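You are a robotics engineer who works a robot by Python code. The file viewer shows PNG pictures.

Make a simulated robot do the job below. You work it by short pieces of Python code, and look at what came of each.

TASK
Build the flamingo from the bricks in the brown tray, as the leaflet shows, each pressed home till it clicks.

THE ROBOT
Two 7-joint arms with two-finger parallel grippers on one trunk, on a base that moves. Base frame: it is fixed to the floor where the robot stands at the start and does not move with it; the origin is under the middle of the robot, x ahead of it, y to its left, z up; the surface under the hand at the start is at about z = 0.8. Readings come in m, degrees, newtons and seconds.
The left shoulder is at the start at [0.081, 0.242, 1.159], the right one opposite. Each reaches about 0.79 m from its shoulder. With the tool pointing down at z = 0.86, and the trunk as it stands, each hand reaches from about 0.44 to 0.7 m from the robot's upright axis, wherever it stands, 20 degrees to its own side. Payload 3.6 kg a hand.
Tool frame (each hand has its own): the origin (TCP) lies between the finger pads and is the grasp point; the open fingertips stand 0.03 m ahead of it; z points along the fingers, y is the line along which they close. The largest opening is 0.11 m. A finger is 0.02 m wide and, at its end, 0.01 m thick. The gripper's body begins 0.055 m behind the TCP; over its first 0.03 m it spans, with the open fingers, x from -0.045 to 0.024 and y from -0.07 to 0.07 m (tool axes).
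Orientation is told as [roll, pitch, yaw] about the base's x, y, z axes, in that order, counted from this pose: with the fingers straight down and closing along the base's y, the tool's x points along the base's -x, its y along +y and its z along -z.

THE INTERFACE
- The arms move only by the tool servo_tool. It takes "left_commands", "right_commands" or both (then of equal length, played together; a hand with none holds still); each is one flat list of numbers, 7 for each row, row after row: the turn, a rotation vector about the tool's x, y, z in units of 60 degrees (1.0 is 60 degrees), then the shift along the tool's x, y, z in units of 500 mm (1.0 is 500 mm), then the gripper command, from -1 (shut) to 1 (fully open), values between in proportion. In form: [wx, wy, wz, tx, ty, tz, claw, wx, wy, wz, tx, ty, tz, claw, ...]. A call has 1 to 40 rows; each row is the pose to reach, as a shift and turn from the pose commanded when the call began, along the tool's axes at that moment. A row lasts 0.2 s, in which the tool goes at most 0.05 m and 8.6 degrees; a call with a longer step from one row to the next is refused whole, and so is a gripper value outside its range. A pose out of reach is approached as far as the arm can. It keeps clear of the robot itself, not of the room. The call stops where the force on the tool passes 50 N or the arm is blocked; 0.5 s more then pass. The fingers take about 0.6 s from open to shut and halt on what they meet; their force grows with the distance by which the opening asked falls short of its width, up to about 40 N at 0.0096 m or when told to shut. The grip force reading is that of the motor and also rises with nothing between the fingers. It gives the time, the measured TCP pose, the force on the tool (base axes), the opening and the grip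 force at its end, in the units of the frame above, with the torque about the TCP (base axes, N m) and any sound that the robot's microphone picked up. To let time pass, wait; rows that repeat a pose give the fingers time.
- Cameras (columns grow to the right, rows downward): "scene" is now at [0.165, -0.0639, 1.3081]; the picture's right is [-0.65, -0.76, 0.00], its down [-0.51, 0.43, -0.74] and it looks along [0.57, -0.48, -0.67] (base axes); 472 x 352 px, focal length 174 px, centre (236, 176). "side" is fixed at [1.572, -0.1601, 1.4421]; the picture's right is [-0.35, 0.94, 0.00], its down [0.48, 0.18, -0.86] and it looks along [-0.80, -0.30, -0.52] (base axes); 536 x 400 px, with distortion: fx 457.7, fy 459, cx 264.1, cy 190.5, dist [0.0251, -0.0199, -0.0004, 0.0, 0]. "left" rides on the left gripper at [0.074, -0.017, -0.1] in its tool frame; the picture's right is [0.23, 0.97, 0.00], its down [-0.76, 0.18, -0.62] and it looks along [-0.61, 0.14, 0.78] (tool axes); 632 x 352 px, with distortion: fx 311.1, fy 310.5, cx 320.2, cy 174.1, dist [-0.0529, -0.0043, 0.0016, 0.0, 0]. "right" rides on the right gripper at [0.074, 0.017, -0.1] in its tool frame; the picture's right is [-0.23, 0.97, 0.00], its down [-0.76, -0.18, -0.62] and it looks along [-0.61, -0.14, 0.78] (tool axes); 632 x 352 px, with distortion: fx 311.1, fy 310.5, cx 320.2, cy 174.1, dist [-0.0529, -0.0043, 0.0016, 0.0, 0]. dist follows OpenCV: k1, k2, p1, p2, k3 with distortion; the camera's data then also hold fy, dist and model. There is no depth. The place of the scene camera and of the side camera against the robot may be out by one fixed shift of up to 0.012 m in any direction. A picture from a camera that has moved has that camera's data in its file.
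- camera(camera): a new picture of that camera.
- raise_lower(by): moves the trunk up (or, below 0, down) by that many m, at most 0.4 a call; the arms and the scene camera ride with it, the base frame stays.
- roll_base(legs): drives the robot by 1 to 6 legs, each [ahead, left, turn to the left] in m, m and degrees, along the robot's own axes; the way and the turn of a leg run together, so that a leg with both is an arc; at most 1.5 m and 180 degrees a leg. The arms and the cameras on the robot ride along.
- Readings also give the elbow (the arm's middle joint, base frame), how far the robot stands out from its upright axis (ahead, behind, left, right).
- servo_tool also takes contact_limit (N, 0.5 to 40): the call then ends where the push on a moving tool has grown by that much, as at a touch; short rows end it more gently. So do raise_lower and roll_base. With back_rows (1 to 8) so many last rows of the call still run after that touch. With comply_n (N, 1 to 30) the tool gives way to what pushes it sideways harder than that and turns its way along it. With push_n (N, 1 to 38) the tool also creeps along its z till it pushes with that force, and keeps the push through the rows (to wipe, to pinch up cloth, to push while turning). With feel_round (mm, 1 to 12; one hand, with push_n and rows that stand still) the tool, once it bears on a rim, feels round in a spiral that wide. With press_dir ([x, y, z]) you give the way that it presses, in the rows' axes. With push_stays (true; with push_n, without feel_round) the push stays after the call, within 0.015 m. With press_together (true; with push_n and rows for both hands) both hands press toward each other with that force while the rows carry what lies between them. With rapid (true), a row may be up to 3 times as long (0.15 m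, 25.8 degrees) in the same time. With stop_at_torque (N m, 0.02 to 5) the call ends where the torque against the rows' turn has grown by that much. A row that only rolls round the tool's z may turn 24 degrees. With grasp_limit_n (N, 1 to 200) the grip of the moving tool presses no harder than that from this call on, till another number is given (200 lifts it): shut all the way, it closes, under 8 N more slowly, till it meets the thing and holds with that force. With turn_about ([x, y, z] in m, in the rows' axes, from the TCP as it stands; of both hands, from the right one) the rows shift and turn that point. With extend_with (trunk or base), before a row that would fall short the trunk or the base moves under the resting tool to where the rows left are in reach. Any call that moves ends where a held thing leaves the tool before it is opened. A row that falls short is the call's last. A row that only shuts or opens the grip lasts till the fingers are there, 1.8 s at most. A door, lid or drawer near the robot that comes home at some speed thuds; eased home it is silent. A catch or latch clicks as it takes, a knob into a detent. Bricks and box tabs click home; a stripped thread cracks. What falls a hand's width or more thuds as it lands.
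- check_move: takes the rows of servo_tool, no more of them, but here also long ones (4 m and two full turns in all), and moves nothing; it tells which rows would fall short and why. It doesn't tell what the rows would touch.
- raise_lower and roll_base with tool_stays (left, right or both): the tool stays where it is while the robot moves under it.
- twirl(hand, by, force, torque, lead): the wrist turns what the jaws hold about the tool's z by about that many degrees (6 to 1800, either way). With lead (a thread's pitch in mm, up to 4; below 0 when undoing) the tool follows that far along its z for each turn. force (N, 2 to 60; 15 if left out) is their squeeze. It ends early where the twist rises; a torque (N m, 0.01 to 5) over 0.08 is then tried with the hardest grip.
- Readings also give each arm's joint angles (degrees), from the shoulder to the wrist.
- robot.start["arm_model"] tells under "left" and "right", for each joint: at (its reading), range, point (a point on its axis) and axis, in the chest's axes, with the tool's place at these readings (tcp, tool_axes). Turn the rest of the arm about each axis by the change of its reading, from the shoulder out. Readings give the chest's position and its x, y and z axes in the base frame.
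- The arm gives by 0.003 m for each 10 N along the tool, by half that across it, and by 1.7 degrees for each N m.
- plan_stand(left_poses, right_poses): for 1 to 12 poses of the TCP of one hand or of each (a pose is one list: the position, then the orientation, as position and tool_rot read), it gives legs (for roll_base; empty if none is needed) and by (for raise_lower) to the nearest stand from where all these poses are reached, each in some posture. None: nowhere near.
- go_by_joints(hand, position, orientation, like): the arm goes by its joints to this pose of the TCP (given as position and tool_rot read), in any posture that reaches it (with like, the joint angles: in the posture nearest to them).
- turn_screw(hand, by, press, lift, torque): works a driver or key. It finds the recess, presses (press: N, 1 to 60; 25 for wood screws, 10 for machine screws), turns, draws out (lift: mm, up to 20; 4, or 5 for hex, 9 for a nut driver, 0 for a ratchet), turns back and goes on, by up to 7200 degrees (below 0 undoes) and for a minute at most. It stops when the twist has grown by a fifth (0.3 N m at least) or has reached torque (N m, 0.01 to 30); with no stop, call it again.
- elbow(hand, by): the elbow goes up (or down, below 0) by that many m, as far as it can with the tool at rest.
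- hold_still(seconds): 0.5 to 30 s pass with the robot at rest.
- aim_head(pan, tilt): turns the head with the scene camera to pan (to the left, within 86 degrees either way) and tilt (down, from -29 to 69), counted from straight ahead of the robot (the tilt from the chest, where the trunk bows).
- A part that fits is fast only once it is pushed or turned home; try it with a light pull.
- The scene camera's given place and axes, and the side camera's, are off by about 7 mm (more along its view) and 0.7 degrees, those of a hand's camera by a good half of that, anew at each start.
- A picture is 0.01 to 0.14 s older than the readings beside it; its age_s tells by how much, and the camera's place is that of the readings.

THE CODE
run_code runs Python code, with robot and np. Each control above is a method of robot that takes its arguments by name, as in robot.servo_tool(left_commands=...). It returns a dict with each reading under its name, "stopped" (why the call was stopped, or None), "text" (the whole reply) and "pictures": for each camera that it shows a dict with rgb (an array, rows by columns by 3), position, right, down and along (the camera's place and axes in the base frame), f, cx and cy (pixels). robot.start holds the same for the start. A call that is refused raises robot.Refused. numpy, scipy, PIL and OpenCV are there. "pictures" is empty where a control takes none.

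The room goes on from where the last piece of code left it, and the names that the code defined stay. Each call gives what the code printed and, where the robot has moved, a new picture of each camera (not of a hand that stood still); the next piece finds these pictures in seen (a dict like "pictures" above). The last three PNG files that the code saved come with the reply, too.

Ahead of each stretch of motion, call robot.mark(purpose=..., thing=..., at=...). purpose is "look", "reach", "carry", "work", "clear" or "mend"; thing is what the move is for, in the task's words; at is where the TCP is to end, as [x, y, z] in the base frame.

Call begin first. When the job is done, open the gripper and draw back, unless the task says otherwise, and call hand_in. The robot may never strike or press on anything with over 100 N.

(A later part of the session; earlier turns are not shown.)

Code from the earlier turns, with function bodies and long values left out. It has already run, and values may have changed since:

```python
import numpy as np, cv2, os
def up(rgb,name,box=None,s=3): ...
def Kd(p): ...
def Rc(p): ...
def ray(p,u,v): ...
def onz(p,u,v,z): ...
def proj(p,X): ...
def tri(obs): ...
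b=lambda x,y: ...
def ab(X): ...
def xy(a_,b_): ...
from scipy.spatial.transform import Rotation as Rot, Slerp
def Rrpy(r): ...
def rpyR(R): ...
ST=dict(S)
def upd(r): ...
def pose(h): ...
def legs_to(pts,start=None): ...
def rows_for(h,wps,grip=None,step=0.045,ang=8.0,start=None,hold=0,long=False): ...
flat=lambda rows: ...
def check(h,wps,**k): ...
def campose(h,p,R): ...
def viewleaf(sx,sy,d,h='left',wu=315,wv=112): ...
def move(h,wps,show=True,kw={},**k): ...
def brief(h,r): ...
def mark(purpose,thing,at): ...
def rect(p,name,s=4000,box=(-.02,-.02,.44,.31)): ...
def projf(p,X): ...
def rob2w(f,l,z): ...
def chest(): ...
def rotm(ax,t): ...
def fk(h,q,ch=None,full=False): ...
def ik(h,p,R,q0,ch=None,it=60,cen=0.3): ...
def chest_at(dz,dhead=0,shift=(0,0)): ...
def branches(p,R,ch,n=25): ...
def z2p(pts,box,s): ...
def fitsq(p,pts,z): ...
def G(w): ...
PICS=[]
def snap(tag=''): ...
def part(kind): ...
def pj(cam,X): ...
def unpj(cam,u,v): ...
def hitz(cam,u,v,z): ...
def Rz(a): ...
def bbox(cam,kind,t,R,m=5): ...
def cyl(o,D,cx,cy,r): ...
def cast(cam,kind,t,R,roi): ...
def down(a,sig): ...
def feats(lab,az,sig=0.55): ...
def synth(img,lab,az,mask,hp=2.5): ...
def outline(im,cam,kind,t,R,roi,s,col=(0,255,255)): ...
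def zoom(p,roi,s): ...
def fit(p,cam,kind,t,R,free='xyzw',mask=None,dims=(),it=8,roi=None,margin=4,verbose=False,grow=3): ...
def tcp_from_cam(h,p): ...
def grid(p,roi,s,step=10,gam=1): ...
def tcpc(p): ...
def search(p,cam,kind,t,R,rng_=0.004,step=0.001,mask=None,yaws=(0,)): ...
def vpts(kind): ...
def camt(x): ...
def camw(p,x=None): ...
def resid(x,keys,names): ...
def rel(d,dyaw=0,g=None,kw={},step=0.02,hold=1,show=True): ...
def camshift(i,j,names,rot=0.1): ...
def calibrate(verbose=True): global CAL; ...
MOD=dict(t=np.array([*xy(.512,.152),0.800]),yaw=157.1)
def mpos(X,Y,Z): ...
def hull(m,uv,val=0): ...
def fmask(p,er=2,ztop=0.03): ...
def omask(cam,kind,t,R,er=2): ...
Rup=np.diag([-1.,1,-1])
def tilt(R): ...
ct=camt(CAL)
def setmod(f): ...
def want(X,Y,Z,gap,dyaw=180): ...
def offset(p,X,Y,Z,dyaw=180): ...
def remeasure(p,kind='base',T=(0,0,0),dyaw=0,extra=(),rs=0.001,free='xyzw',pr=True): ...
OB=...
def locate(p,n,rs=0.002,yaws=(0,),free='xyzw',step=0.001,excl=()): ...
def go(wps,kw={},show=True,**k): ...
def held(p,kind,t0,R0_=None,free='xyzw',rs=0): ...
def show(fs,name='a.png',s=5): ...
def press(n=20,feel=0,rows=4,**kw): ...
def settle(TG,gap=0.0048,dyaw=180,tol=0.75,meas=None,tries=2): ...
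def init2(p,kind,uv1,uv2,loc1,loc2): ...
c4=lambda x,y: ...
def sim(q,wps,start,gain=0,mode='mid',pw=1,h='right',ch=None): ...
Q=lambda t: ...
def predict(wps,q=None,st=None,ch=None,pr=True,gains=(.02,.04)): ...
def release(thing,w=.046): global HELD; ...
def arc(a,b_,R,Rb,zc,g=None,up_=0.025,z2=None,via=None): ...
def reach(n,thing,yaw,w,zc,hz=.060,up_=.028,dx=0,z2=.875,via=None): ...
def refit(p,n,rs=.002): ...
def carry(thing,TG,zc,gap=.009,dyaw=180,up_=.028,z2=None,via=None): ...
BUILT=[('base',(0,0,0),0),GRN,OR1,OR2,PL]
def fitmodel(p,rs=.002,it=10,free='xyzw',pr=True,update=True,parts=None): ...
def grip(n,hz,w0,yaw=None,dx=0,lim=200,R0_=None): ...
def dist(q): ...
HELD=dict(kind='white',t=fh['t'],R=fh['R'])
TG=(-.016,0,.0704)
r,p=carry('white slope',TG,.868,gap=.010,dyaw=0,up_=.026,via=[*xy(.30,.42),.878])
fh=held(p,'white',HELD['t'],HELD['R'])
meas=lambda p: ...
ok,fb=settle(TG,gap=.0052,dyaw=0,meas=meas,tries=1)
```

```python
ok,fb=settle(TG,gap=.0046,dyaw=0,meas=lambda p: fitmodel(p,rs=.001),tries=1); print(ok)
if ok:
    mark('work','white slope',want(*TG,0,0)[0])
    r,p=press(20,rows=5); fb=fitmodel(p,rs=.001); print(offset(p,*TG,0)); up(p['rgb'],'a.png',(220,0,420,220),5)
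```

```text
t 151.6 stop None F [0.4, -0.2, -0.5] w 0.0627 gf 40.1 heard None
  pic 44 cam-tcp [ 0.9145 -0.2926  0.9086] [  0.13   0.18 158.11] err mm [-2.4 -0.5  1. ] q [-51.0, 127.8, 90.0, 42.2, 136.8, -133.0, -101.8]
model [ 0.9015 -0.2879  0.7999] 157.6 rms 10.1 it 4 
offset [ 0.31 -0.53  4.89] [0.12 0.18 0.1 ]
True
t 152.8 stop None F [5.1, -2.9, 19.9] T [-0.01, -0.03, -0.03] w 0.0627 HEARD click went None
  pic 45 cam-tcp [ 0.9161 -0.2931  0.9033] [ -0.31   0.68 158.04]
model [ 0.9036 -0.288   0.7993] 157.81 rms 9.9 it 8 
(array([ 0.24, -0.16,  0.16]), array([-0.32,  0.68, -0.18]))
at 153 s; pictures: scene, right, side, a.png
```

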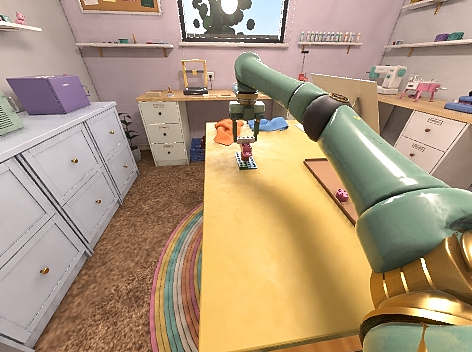

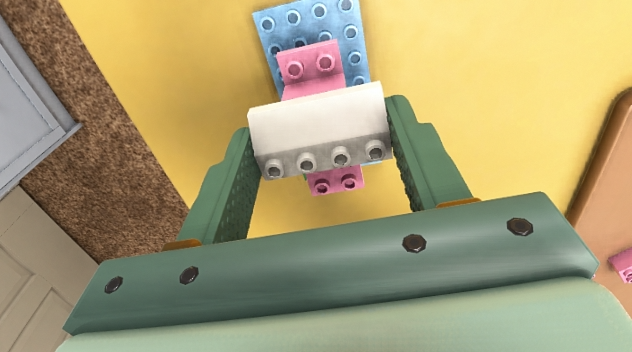

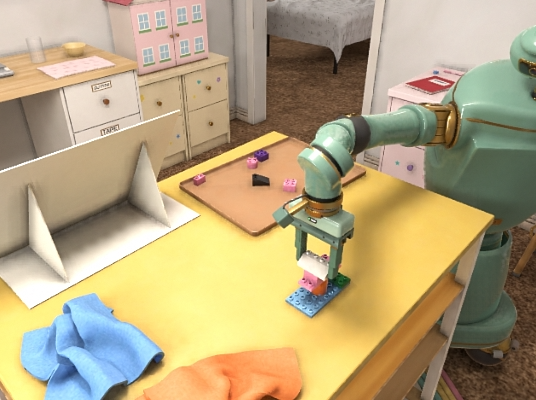

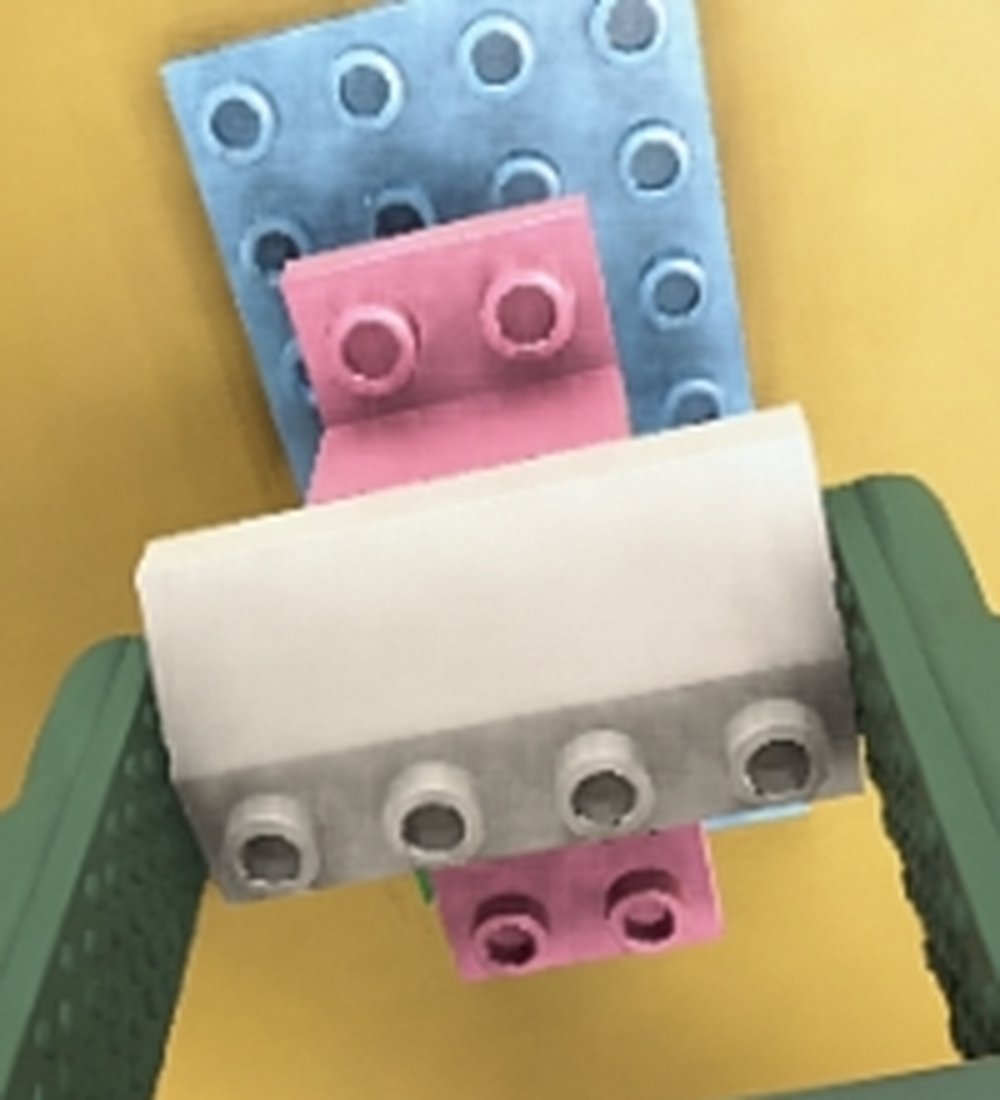

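```python
r,p=release('white slope',w=.080)
WH=('white',(-.016,0,.0704),0); BUILT.append(WH)
OB['b22']['t']+=np.array([-.0025,-.0008,0])
r,p=reach('b22','pink 2x2 brick',OB['b22']['yaw'],.046,.938,hz=.060,z2=.882,up_=.03)
f=locate(p,'b22',rs=.003,step=.001); show([f],s=4)
```

```text
t 153.8 stop None F [0.0, -0.3, -0.5] w 0.0797 gf 0.0 heard None
  pic 46 cam-tcp [ 0.9164 -0.2921  0.9032] [ -0.02   0.25 158.01] err mm [0.2 1.  0.9] q [-51.3, 127.2, 89.4, 43.4, 136.6, -131.6, -102.0]
every row is in reach
t 160.5 stop None F [0.0, -0.4, 0.0] w 0.0462 gf 0.0 heard None
  pic 47 cam-tcp [ 0.5552 -0.4582  0.8626] [-0.59 -0.06 10.  ] err mm [ 1.3  0.7 -0.4] q [-63.9, 50.1, 105.4, 114.6, 147.0, -135.5, 43.7]
elbow 0.9554 [0.011 0.539]
b22 [ 0.5542 -0.4582  0.803 ] 9.95 rms 8.7 | free z [ 0.5537 -0.4582  0.8039] 9.97 in tool [ 1.6  0.9 58.6]
at 160 s; pictures: scene, right, side, a.png
```

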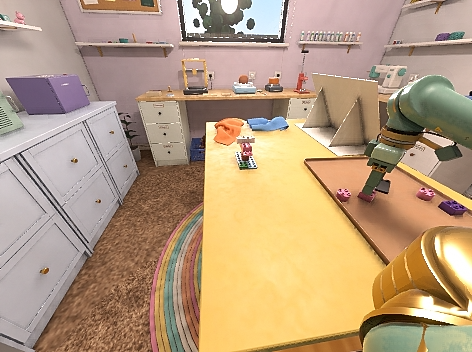

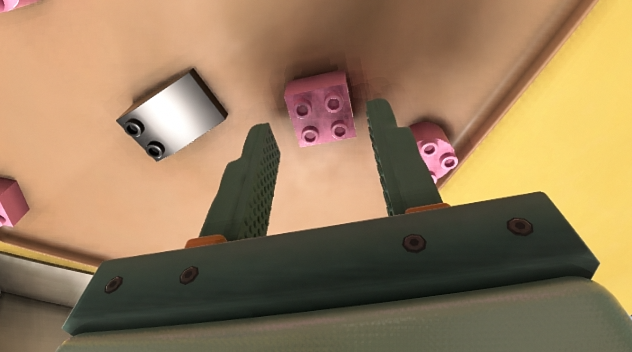

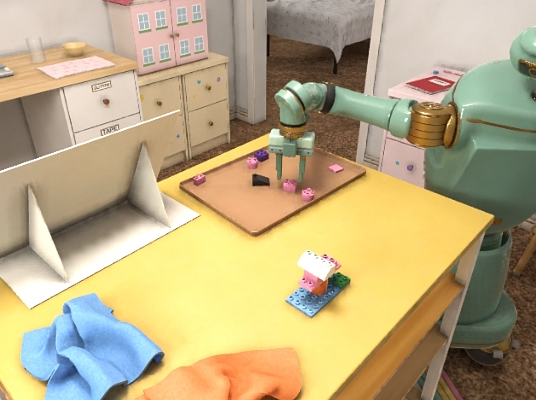

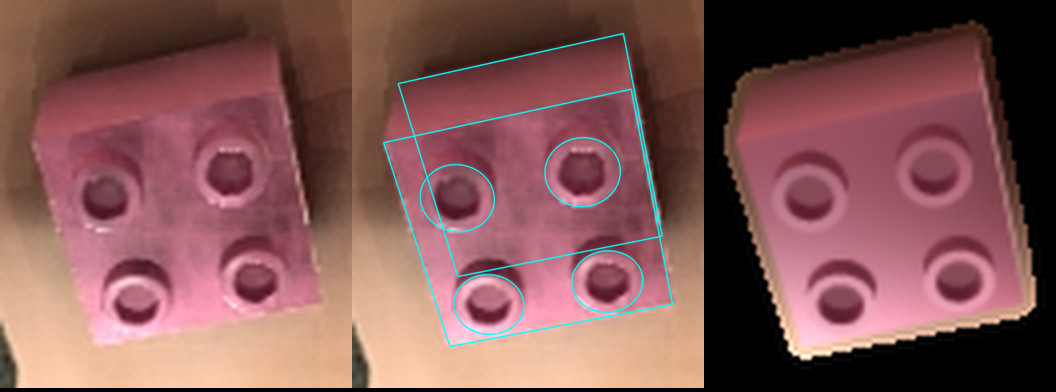

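```python
fh=grip('b22',.0355,.040,lim=35); assert 0.028<ST['right_grip_width']<0.033
HELD=dict(kind='b22',t=fh['t'],R=fh['R']); TG=(.016,0,.0704); MOD['t']=np.array([.9035,-.288,.7997]); MOD['yaw']=157.7
BIAS=np.array([.005,0,0])
r,p=carry('pink 2x2 brick',TG,.878,gap=.011)
BIAS=np.array([.0002,0,0])
fh=held(p,'b22',HELD['t'],HELD['R'])
fb=fitmodel(p,rs=.002); print(offset(p,*TG)); show([fh,fb],s=4)
```

```text
t 162.6 stop None F [0.2, 0.1, -1.3] w 0.0302 gf 31.8 heard None
  pic 48 cam-tcp [ 0.555  -0.4587  0.8399] [ 0.19 -0.   10.1 ] err mm [ 0.8 -0.6  1.4] q [-60.4, 49.5, 100.2, 115.2, 143.2, -133.4, 41.7]
held [ 1.09 -0.01 35.3 ] [ 0.    0.   -0.32] rms 7.5
every row is in reach
t 166.9 stop None F [-1.1, -0.3, 0.0] w 0.0302 gf 31.8 heard None
  pic 49 cam-tcp [ 0.8862 -0.2815  0.9142] [  0.1   -0.13 -22.69] err mm [ 1.1 -1.  -2.2] q [-46.0, 120.1, 84.5, 59.3, 143.0, -133.7, 89.2]
held [ 0.92 -0.02 35.48] [ 0.    0.   -0.11] rms 12.3
model [ 0.9043 -0.2871  0.7988] 157.88 rms 10.8 it 4 
(array([3.89, 1.55, 9.79]), array([-0.1 ,  0.13, -0.25]))
at 167 s; pictures: scene, right, side, a.png
```

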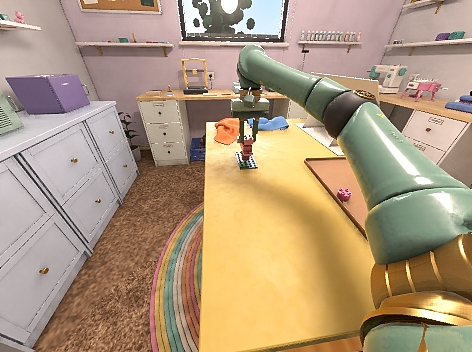

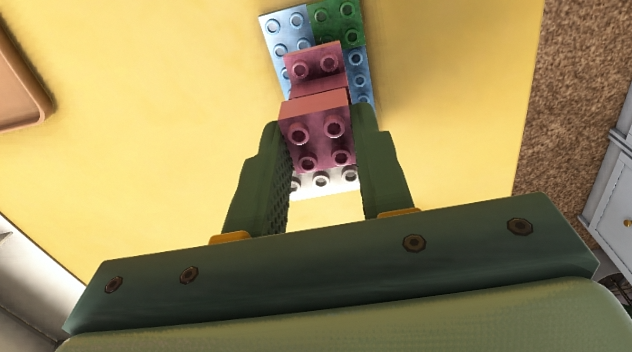

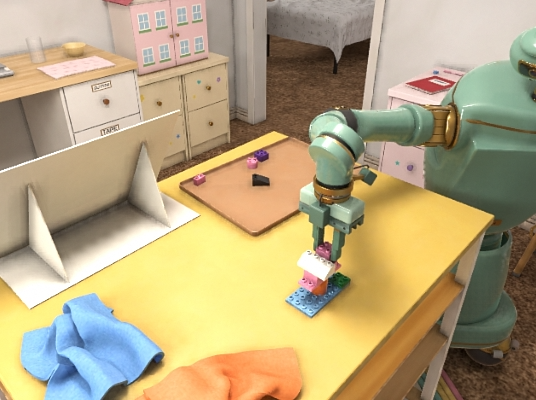

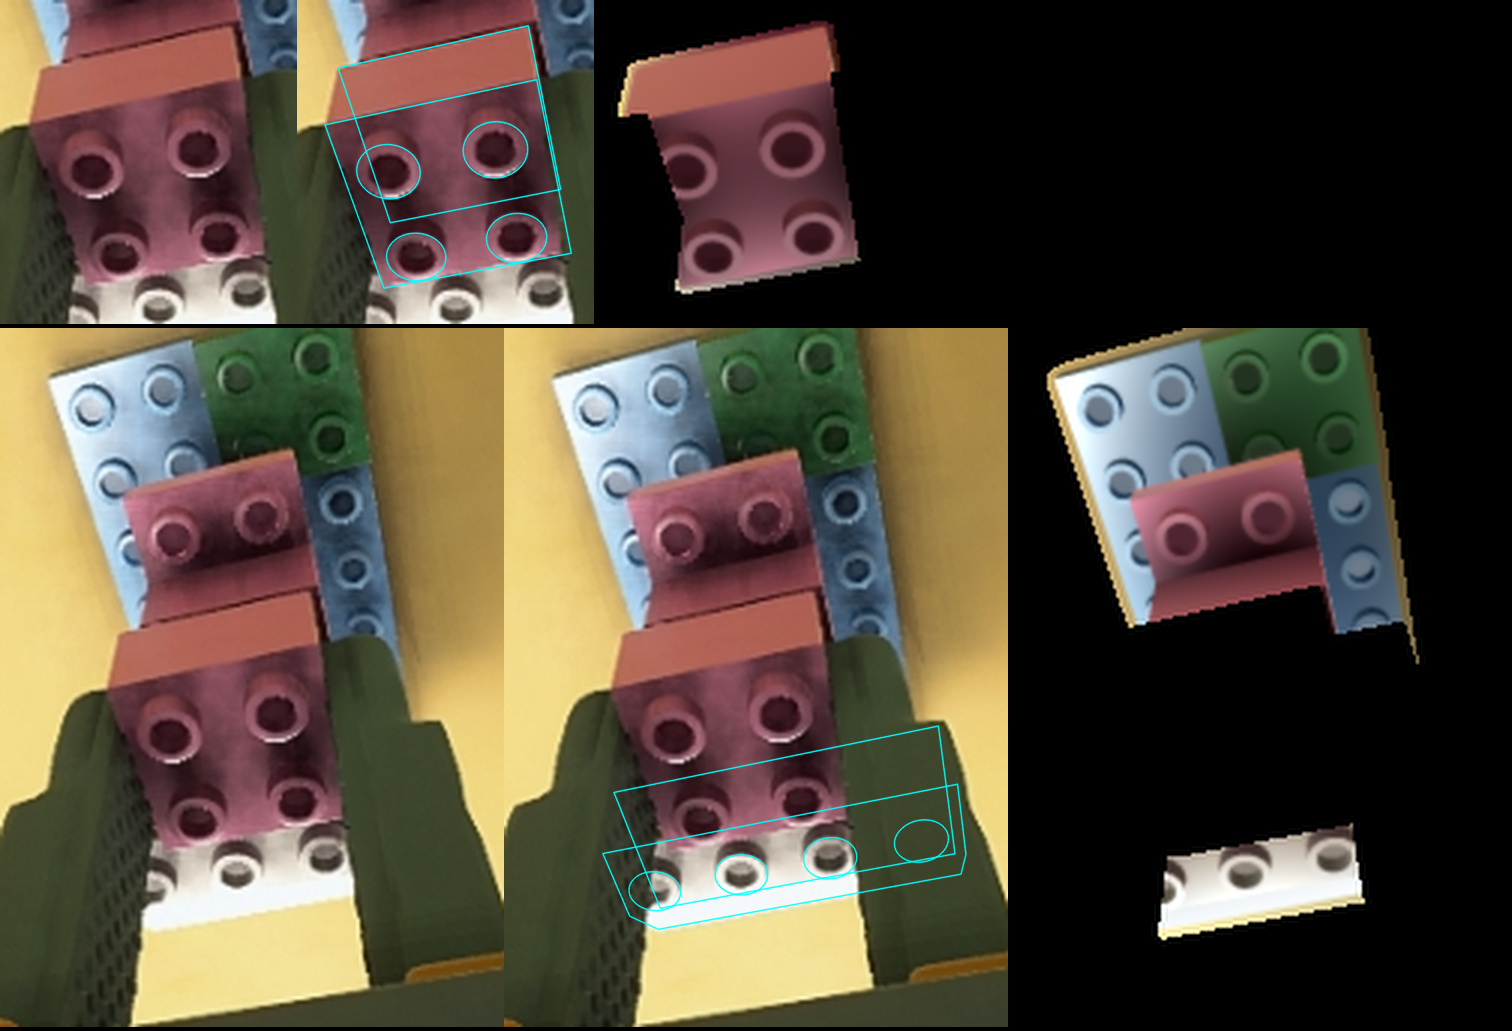

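```python
HELD['t']=(HELD['t']+fh['t'])/2; HELD['R']=Rot.from_matrix([HELD['R'],fh['R']]).mean().as_matrix()
BIAS=np.array([.0005,0,0])
ok,fb=settle(TG,gap=.0052,meas=lambda p: fitmodel(p,rs=.002),tries=1); print(ok)
```

```text
t 167.6 stop None F [0.5, 0.2, 0.2] w 0.0302 gf 31.8 heard None
  pic 50 cam-tcp [ 0.8885 -0.2823  0.9111] [  0.08   0.24 -22.18] err mm [-1.5 -1.1  1.3] q [-46.6, 120.8, 84.6, 57.8, 142.8, -133.3, 87.7]
model [ 0.9035 -0.2881  0.799 ] 157.88 rms 10.8 it 2 
offset [1.28 0.21 6.28] [-0.08 -0.24  0.15]
False
at 168 s; pictures: scene, right, side
```

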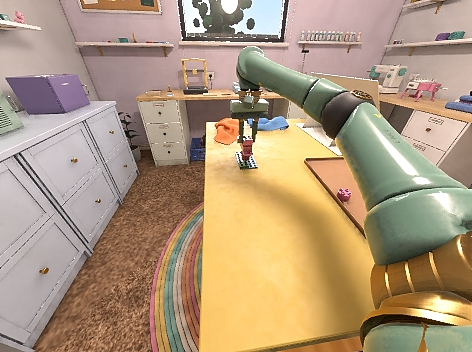

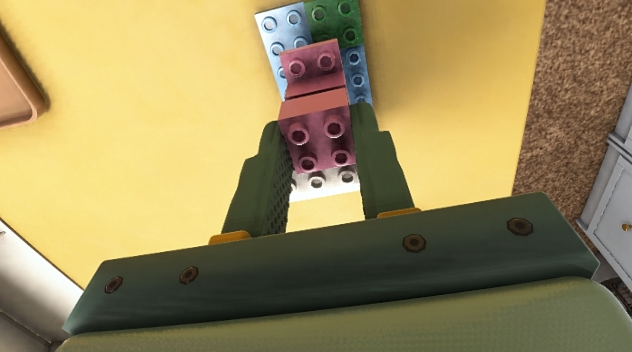

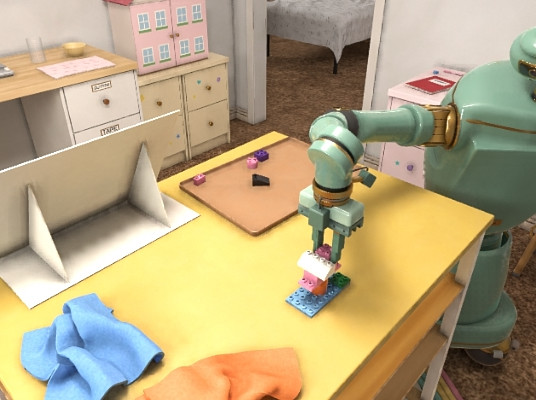

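```python
BIAS=np.array([.0001,0,0])
ok,fb=settle(TG,gap=.0046,meas=lambda p: fitmodel(p,rs=.001),tries=1); print(ok)
if ok:
    mark('work','pink 2x2 brick',want(*TG,0)[0])
    r,p=press(20,rows=5); fb=fitmodel(p,rs=.001); print(offset(p,*TG)); up(p['rgb'],'a.png',(220,0,420,220),5)
```

```text
t 168.4 stop None F [0.2, 0.6, 0.2] w 0.0302 gf 32.5 heard None
  pic 51 cam-tcp [ 0.8902 -0.2824  0.9087] [ -0.01  -0.27 -22.33] err mm [ 0.7 -0.  -0.7] q [-46.9, 120.6, 84.7, 58.3, 141.6, -132.2, 87.3]
model [ 0.9045 -0.2883  0.799 ] 157.9 rms 11.5 it 2 
offset [ 0.25 -0.07  3.91] [ 0.01  0.27 -0.01]
True
t 169.6 stop None F [-0.1, -1.9, 19.3] T [-0.11, -0.09, -0.01] w 0.0302 HEARD click went None
  pic 52 cam-tcp [ 0.8896 -0.2819  0.9049] [  0.04  -0.81 -22.29]
model [ 0.9048 -0.2883  0.7978] 158.15 rms 11.9 it 4 
(array([ 1.02, -0.38,  1.35]), array([-0.04,  0.81, -0.22]))
at 170 s; pictures: scene, right, side, a.png
```

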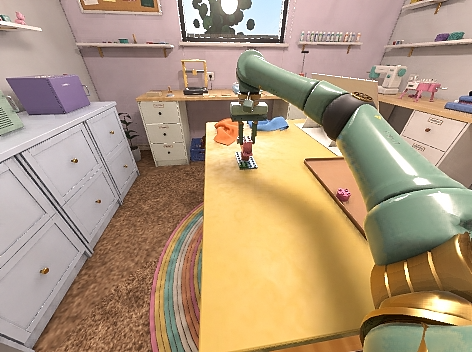

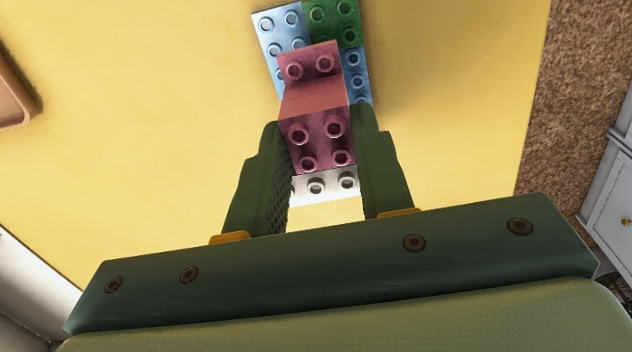

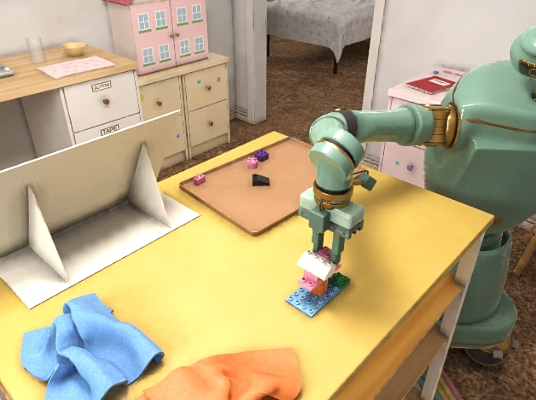

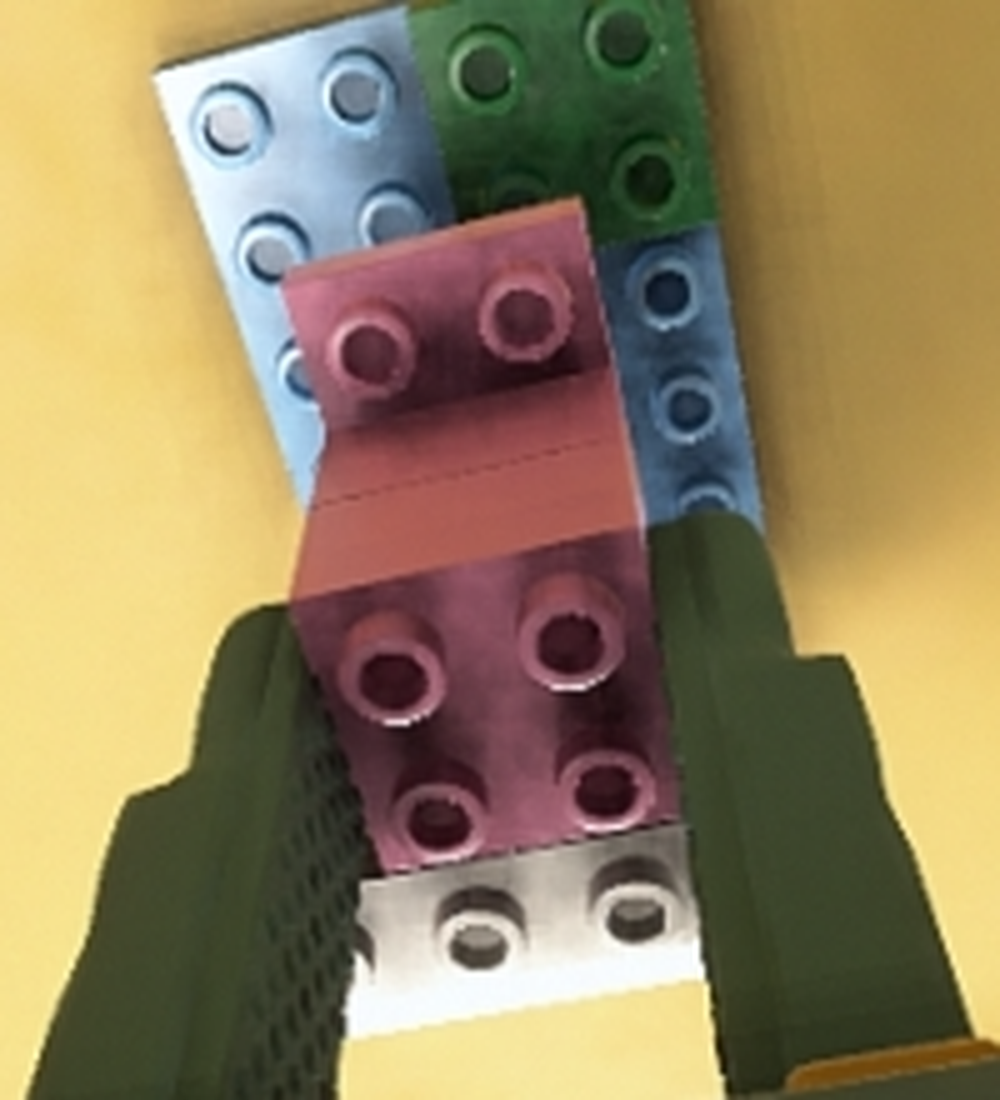

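```python
r,p=release('pink 2x2 brick')
B22=('b22',(.016,0,.0704),0); BUILT.append(B22)
fb=fitmodel(p,rs=.001)
mk=fmask(p,1); ft=fit(p,camw(p),'b22',fb['t'],fb['R'],mask=mk,it=12); print('b22 in model',Rz(MOD['yaw']).T@(ft['t']-MOD['t'])*1000,ft['yaw'])
OB['rdA']['yaw']+=90
r,p=reach('rdA','pink round brick',OB['rdA']['yaw'],.046,.938,hz=.060,z2=.882,up_=.03)
f=locate(p,'rdA',rs=.003,step=.001); show([f],s=4)
```

```text
t 170.6 stop None F [-0.3, -0.4, 0.4] w 0.0464 gf 0.0 heard None
  pic 53 cam-tcp [ 0.8904 -0.2827  0.9038] [ -0.38   0.18 -22.38] err mm [ 0.8 -0.8 -0.2] q [-47.0, 120.7, 83.8, 58.1, 141.7, -131.6, 86.7]
model [ 0.9042 -0.2882  0.7988] 158.13 rms 11.6 it 4 
b22 in model [16.9182 -0.4435 71.682 ] 157.62489647523762
every row is in reach
t 175.2 stop None F [-1.0, -0.1, 0.4] w 0.0464 gf 0.1 heard None
  pic 54 cam-tcp [ 0.5849 -0.3975  0.8622] [-0.33 -0.31 53.04] err mm [ 0.3  1.9 -0.8] q [-53.5, 57.9, 100.3, 121.8, 154.6, -145.7, 23.1]
elbow 0.9343 [0.052 0.529]
rdA [ 0.5854 -0.3986  0.803 ] 52.93 rms 9.0 | free z [ 0.5848 -0.399   0.8043] 52.94 in tool [ 1.6 -0.6 57.9]
at 175 s; pictures: scene, right, side, a.png
```

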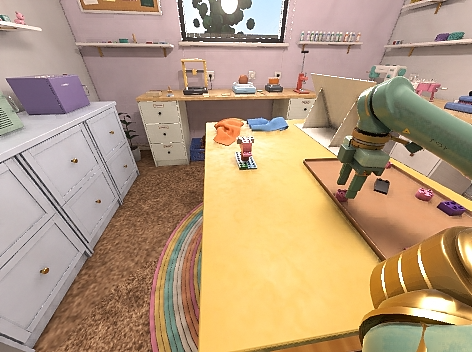

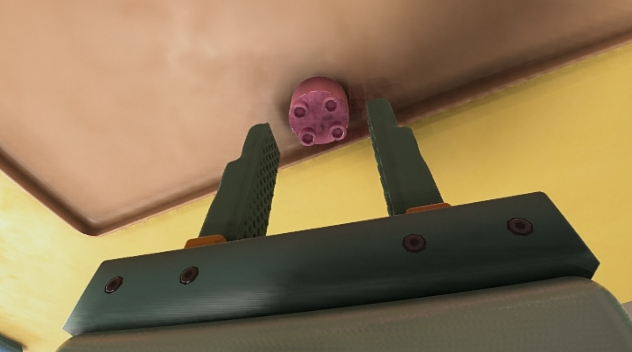

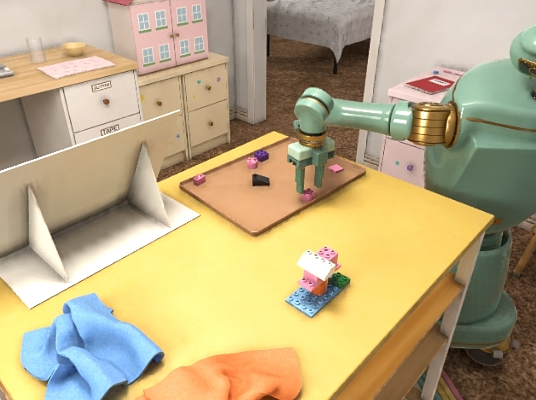

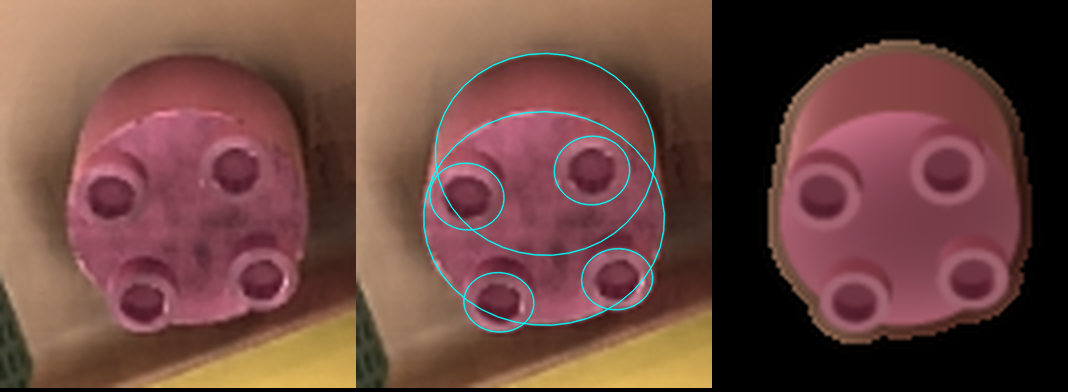

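```python
def partsfit(p,sel,free='xyzw'):
    cam=camw(p); out=[]
    for i in sel:
        k,T,d=BUILT[i]; mk=fmask(p,1)
        if HELD: mk&=omask(ct,HELD['kind'],HELD['t'],HELD['R'],1)
        for j,(k2,T2,d2) in enumerate(BUILT):
            if j!=i and (T2[2]>T[2] or (T2[2]==T[2] and T2[0]>T[0])): mk&=omask(cam,k2,mpos(*T2),Rz(MOD['yaw']+d2),1)
        f=fit(p,cam,k,mpos(*T),Rz(MOD['yaw']+d),mask=mk,it=12,free=free,grow=2); out.append(f)
        print(k,((Rz(MOD['yaw']).T@(f['t']-MOD['t'])-T)*1000).round(2),Rot.from_matrix(Rz(MOD['yaw']+d).T@f['R']).as_rotvec(degrees=True).round(2),round(f['rms'],1))
    return out
print([b_[0] for b_ in BUILT])
_=partsfit(PICS[53],[0,1,4,6,7]); _=partsfit(PICS[53],[0,1,4,6,7],'xyw')
_=fitmodel(PICS[53],rs=0,free='xyzabw',update=False)
up(PICS[53]['rgb'],'a.png',(220,0,420,220),6)
```

```text
['base', 'green', 'round', 'round', 'pl26', 'b24', 'white', 'b22']
base [0.06 0.09 0.49] [ 0.    0.   -0.01] 13.6
green [-0.22  0.06 -0.35] [ 0.    0.   -0.18] 8.2
pl26 [ 0.04 -0.14 -0.04] [ 0.    0.   -0.07] 11.1
white [ 0.95 -0.18  1.13] [ 0.    0.   -0.04] 10.1
b22 [ 0.95 -0.45  1.33] [ 0.    0.   -0.48] 12.5
base [-0.06  0.16  0.  ] [ 0.    0.   -0.02] 13.9
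green [-0.16  0.04 -0.  ] [ 0.    0.   -0.12] 8.2
pl26 [ 0.05 -0.14 -0.  ] [ 0.    0.   -0.08] 11.0
white [0.02 0.05 0.  ] [ 0.    0.   -0.03] 11.0
b22 [ 0.14 -0.17  0.  ] [ 0.    0.   -0.45] 12.7
model [ 0.9042 -0.2885  0.7994] 157.89 rms 10.9 it 5 [ 0.31  0.36 -0.  ]
at 175 s; pictures: a.png
```

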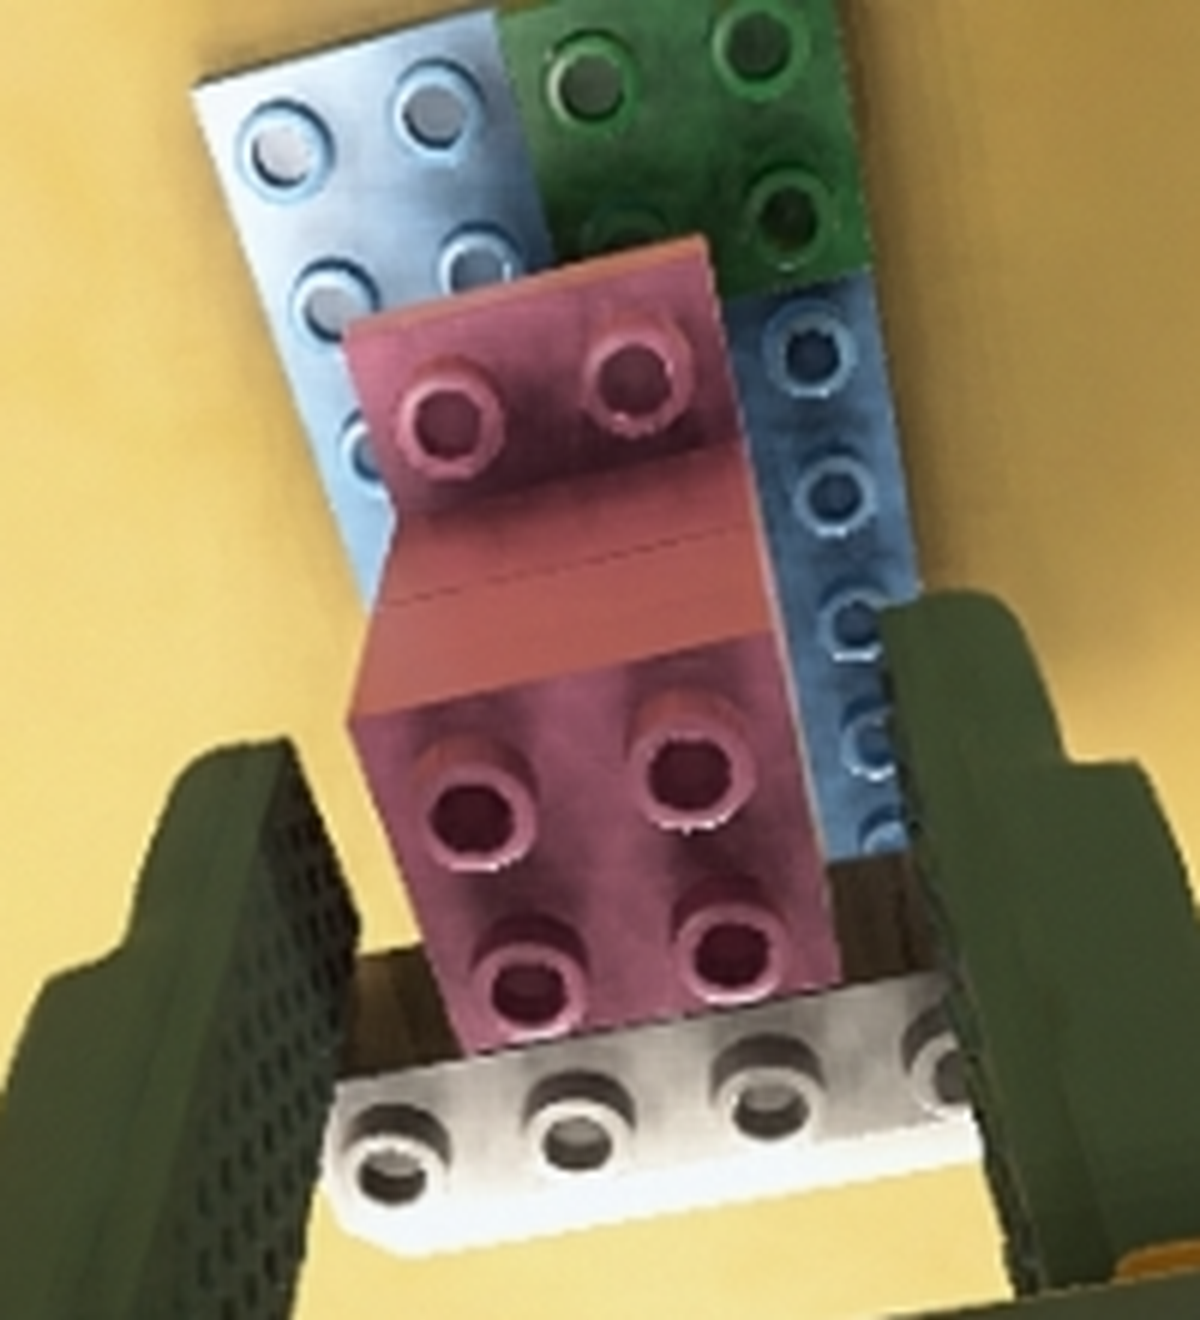

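```python
def meas6(p,rs=.002):
    f=fitmodel(p,rs=rs,free='xyzabw',it=12); k,T,d=BUILT[-1]; R=f['R']@Rz(d).T
    MOD['t']=MOD['t']+R@np.array(TG)-Rz(MOD['yaw'])@np.array(TG); return f
fh=grip('rdA',.0368,.040,lim=35); assert 0.028<ST['right_grip_width']<0.033
HELD=dict(kind='round',t=fh['t'],R=fh['R']); TG=(.016,0,.0896); MOD['t']=np.array([.904,-.2882,.7997]); MOD['yaw']=157.9
BIAS=np.zeros(3)
r,p=carry('pink round brick',TG,.882,gap=.011)
fh=held(p,'round',HELD['t'],HELD['R'])
fb=meas6(p); print(offset(p,*TG)); show([fh,fb],s=4)
```

```text
t 177.3 stop None F [0.2, -0.8, 0.2] w 0.0301 gf 31.7 heard None
  pic 55 cam-tcp [ 0.585  -0.3982  0.8386] [ 0.19  0.06 53.09] err mm [-0.4  0.3 -1.2] q [-49.6, 56.8, 94.0, 122.7, 149.7, -143.5, 20.8]
held [ 0.95  0.1  35.03] [0.   0.   0.12] rms 8.4
every row is in reach
t 179.4 stop None F [0.9, 0.5, -0.4] w 0.0301 gf 31.8 heard None
  pic 56 cam-tcp [ 0.7322 -0.3461  0.9109] [ 0.35  0.06 16.19] err mm [-157.8  -63.5  -24.4] q [-67.8, 89.0, 117.0, 98.2, 160.4, -154.0, 75.1]
  >> right hand out of reach, approached as far as the arm can: row 8 (row 8: joint 1, 5 at its end (1 is at the shoulder); short by 0.007 m and 2.0 degrees)
held [-0.14 -0.17 36.77] [ 0.    0.   -0.09] rms 9.1
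model [ 0.9059 -0.2859  0.7975] 158.68 rms 14.5 it 11 [-3.15 -0.15 -0.  ]
(array([125.11, 114.65, -11.16]), array([-0.31, -0.17, 37.39]))
at 179 s; pictures: scene, right, side, a.png
```

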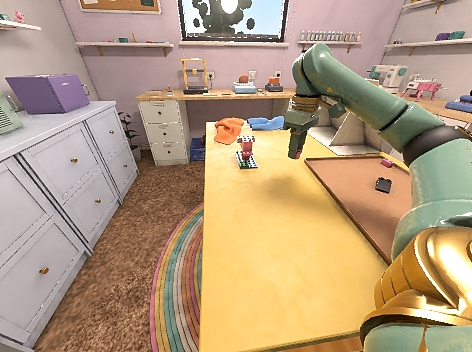

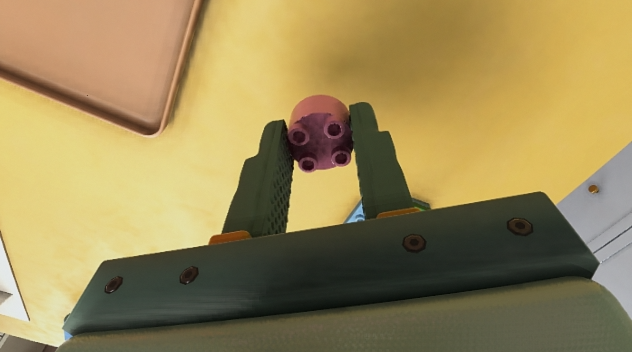

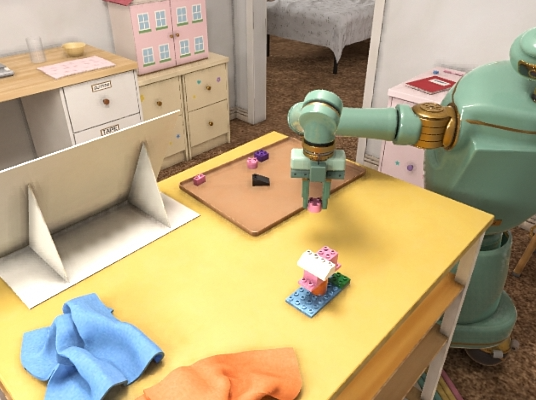

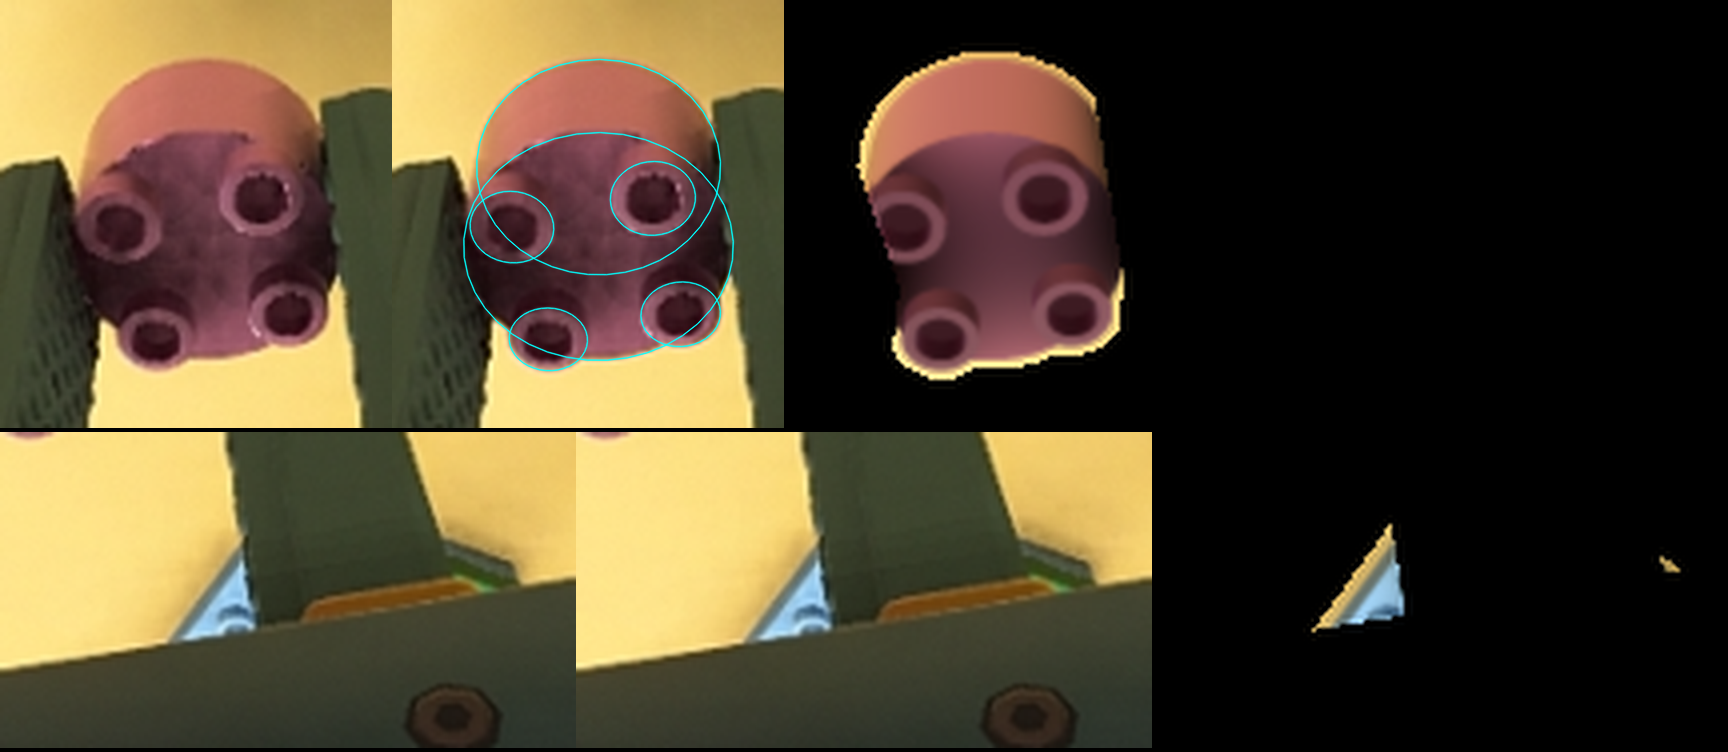

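```python
MOD['t']=np.array([.904,-.2882,.7997]); MOD['yaw']=157.9
def lin(p,g=2.2):
    q=dict(p); q['rgb']=((p['rgb']/255.)**g*255); return q
for g_ in (1,2.2):
    for i in (55,56): held(lin(PICS[i],g_),'round',[.0004,0,.036],HELD['R'])
mark('carry','pink round brick',want(*TG,0)[0])
r=upd(robot.raise_lower(by=0.05)); brief('right',r); print(r['right_joint angles'],r['chest position']); p=snap()
a,R=tcpc(p); w=want(*TG,.011); wps=[(w[0]+[0,0,.012]+(a-w[0])*[.2,.2,0],w[1],None,.035),(w[0],w[1],None,.02)]
print(a,w[0],check('right',wps)); predict(wps)
```

```text
held [ 1.01  0.11 34.97] [0.   0.   0.14] rms 8.4
held [-0.06 -0.15 36.64] [ 0.   0.  -0.1] rms 9.1
held [ 1.25  0.1  34.72] [0.   0.   0.15] rms 6.3
held [ 0.07 -0.07 36.53] [0.   0.   0.02] rms 7.2
t 180.8 stop None pos [0.7303, -0.345, 0.9625] rot [0.2, -0.3, 16.3] F [-0.8, -0.4, -0.7] T [0.03, -0.15, -0.03] w 0.0301 gf 31.3
[-49.2, 93.0, 90.5, 94.1, 152.6, -146.0, 67.9] [0.2536, 0.0737, 1.0227]
[ 0.7283 -0.3452  0.9629] [ 0.89   -0.2826  0.9353] every row is in reach
  elbow low 1.05 [0.189 0.431] end 1.084 [0.247 0.287] q [ -52.  127.   75.   48.  140. -120.   75.] margin [14. 20. 60. 46. 15. 23. 90.] err 0.0
  elbow low 1.051 [0.188 0.431] end 1.095 [0.245 0.285] q [ -48.  128.   65.   48.  144. -116.   72.] margin [18. 19. 62. 46. 16. 23. 93.] err 0.0
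at 181 s; pictures: scene, right, left, side
```

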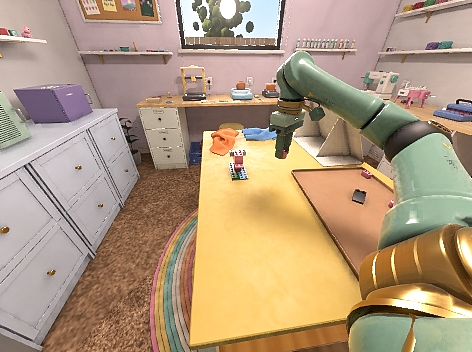

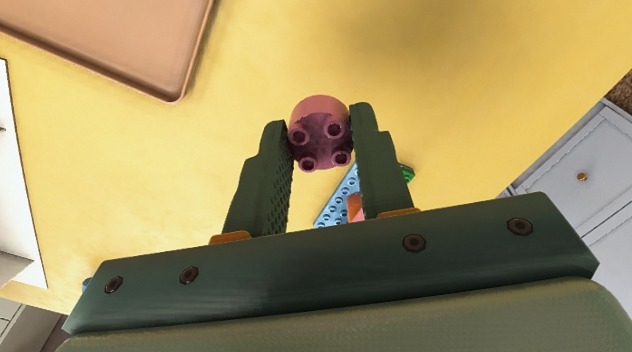

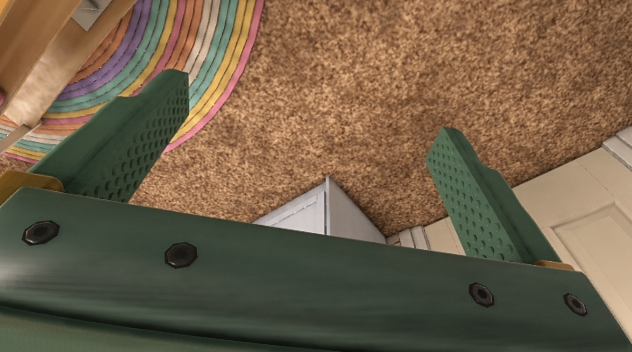

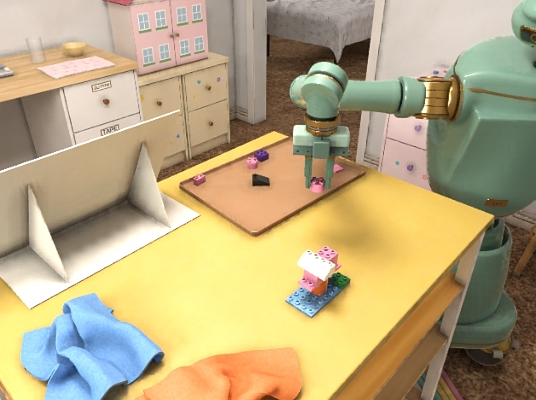

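```python
HELD['t']=np.array([.00045,0,.0358]); HELD['R']=Rup.copy()
r,p=go(wps,hold=1)
fh=held(p,'round',HELD['t'],HELD['R'])
fb=meas6(p); print(offset(p,*TG)); show([fh,fb],s=4)
```

```text
t 182.9 stop None F [0.7, 0.2, 0.6] w 0.0301 gf 31.5 heard None
  pic 58 cam-tcp [ 0.8916 -0.2812  0.9325] [ -0.11  -0.18 -21.98] err mm [ 1.6  1.5 -2.9] q [-53.9, 126.3, 78.7, 49.0, 138.8, -122.0, 76.5]
held [ 0.16 -0.14 36.26] [ 0.    0.   -0.17] rms 14.7
model [ 0.9038 -0.2877  0.7995] 158.09 rms 13.2 it 4 [ 0.31  0.45 -0.  ]
(array([-2.61, -0.93,  7.73]), array([ 0.11,  0.18, -0.07]))
at 183 s; pictures: scene, right, side, a.png
```

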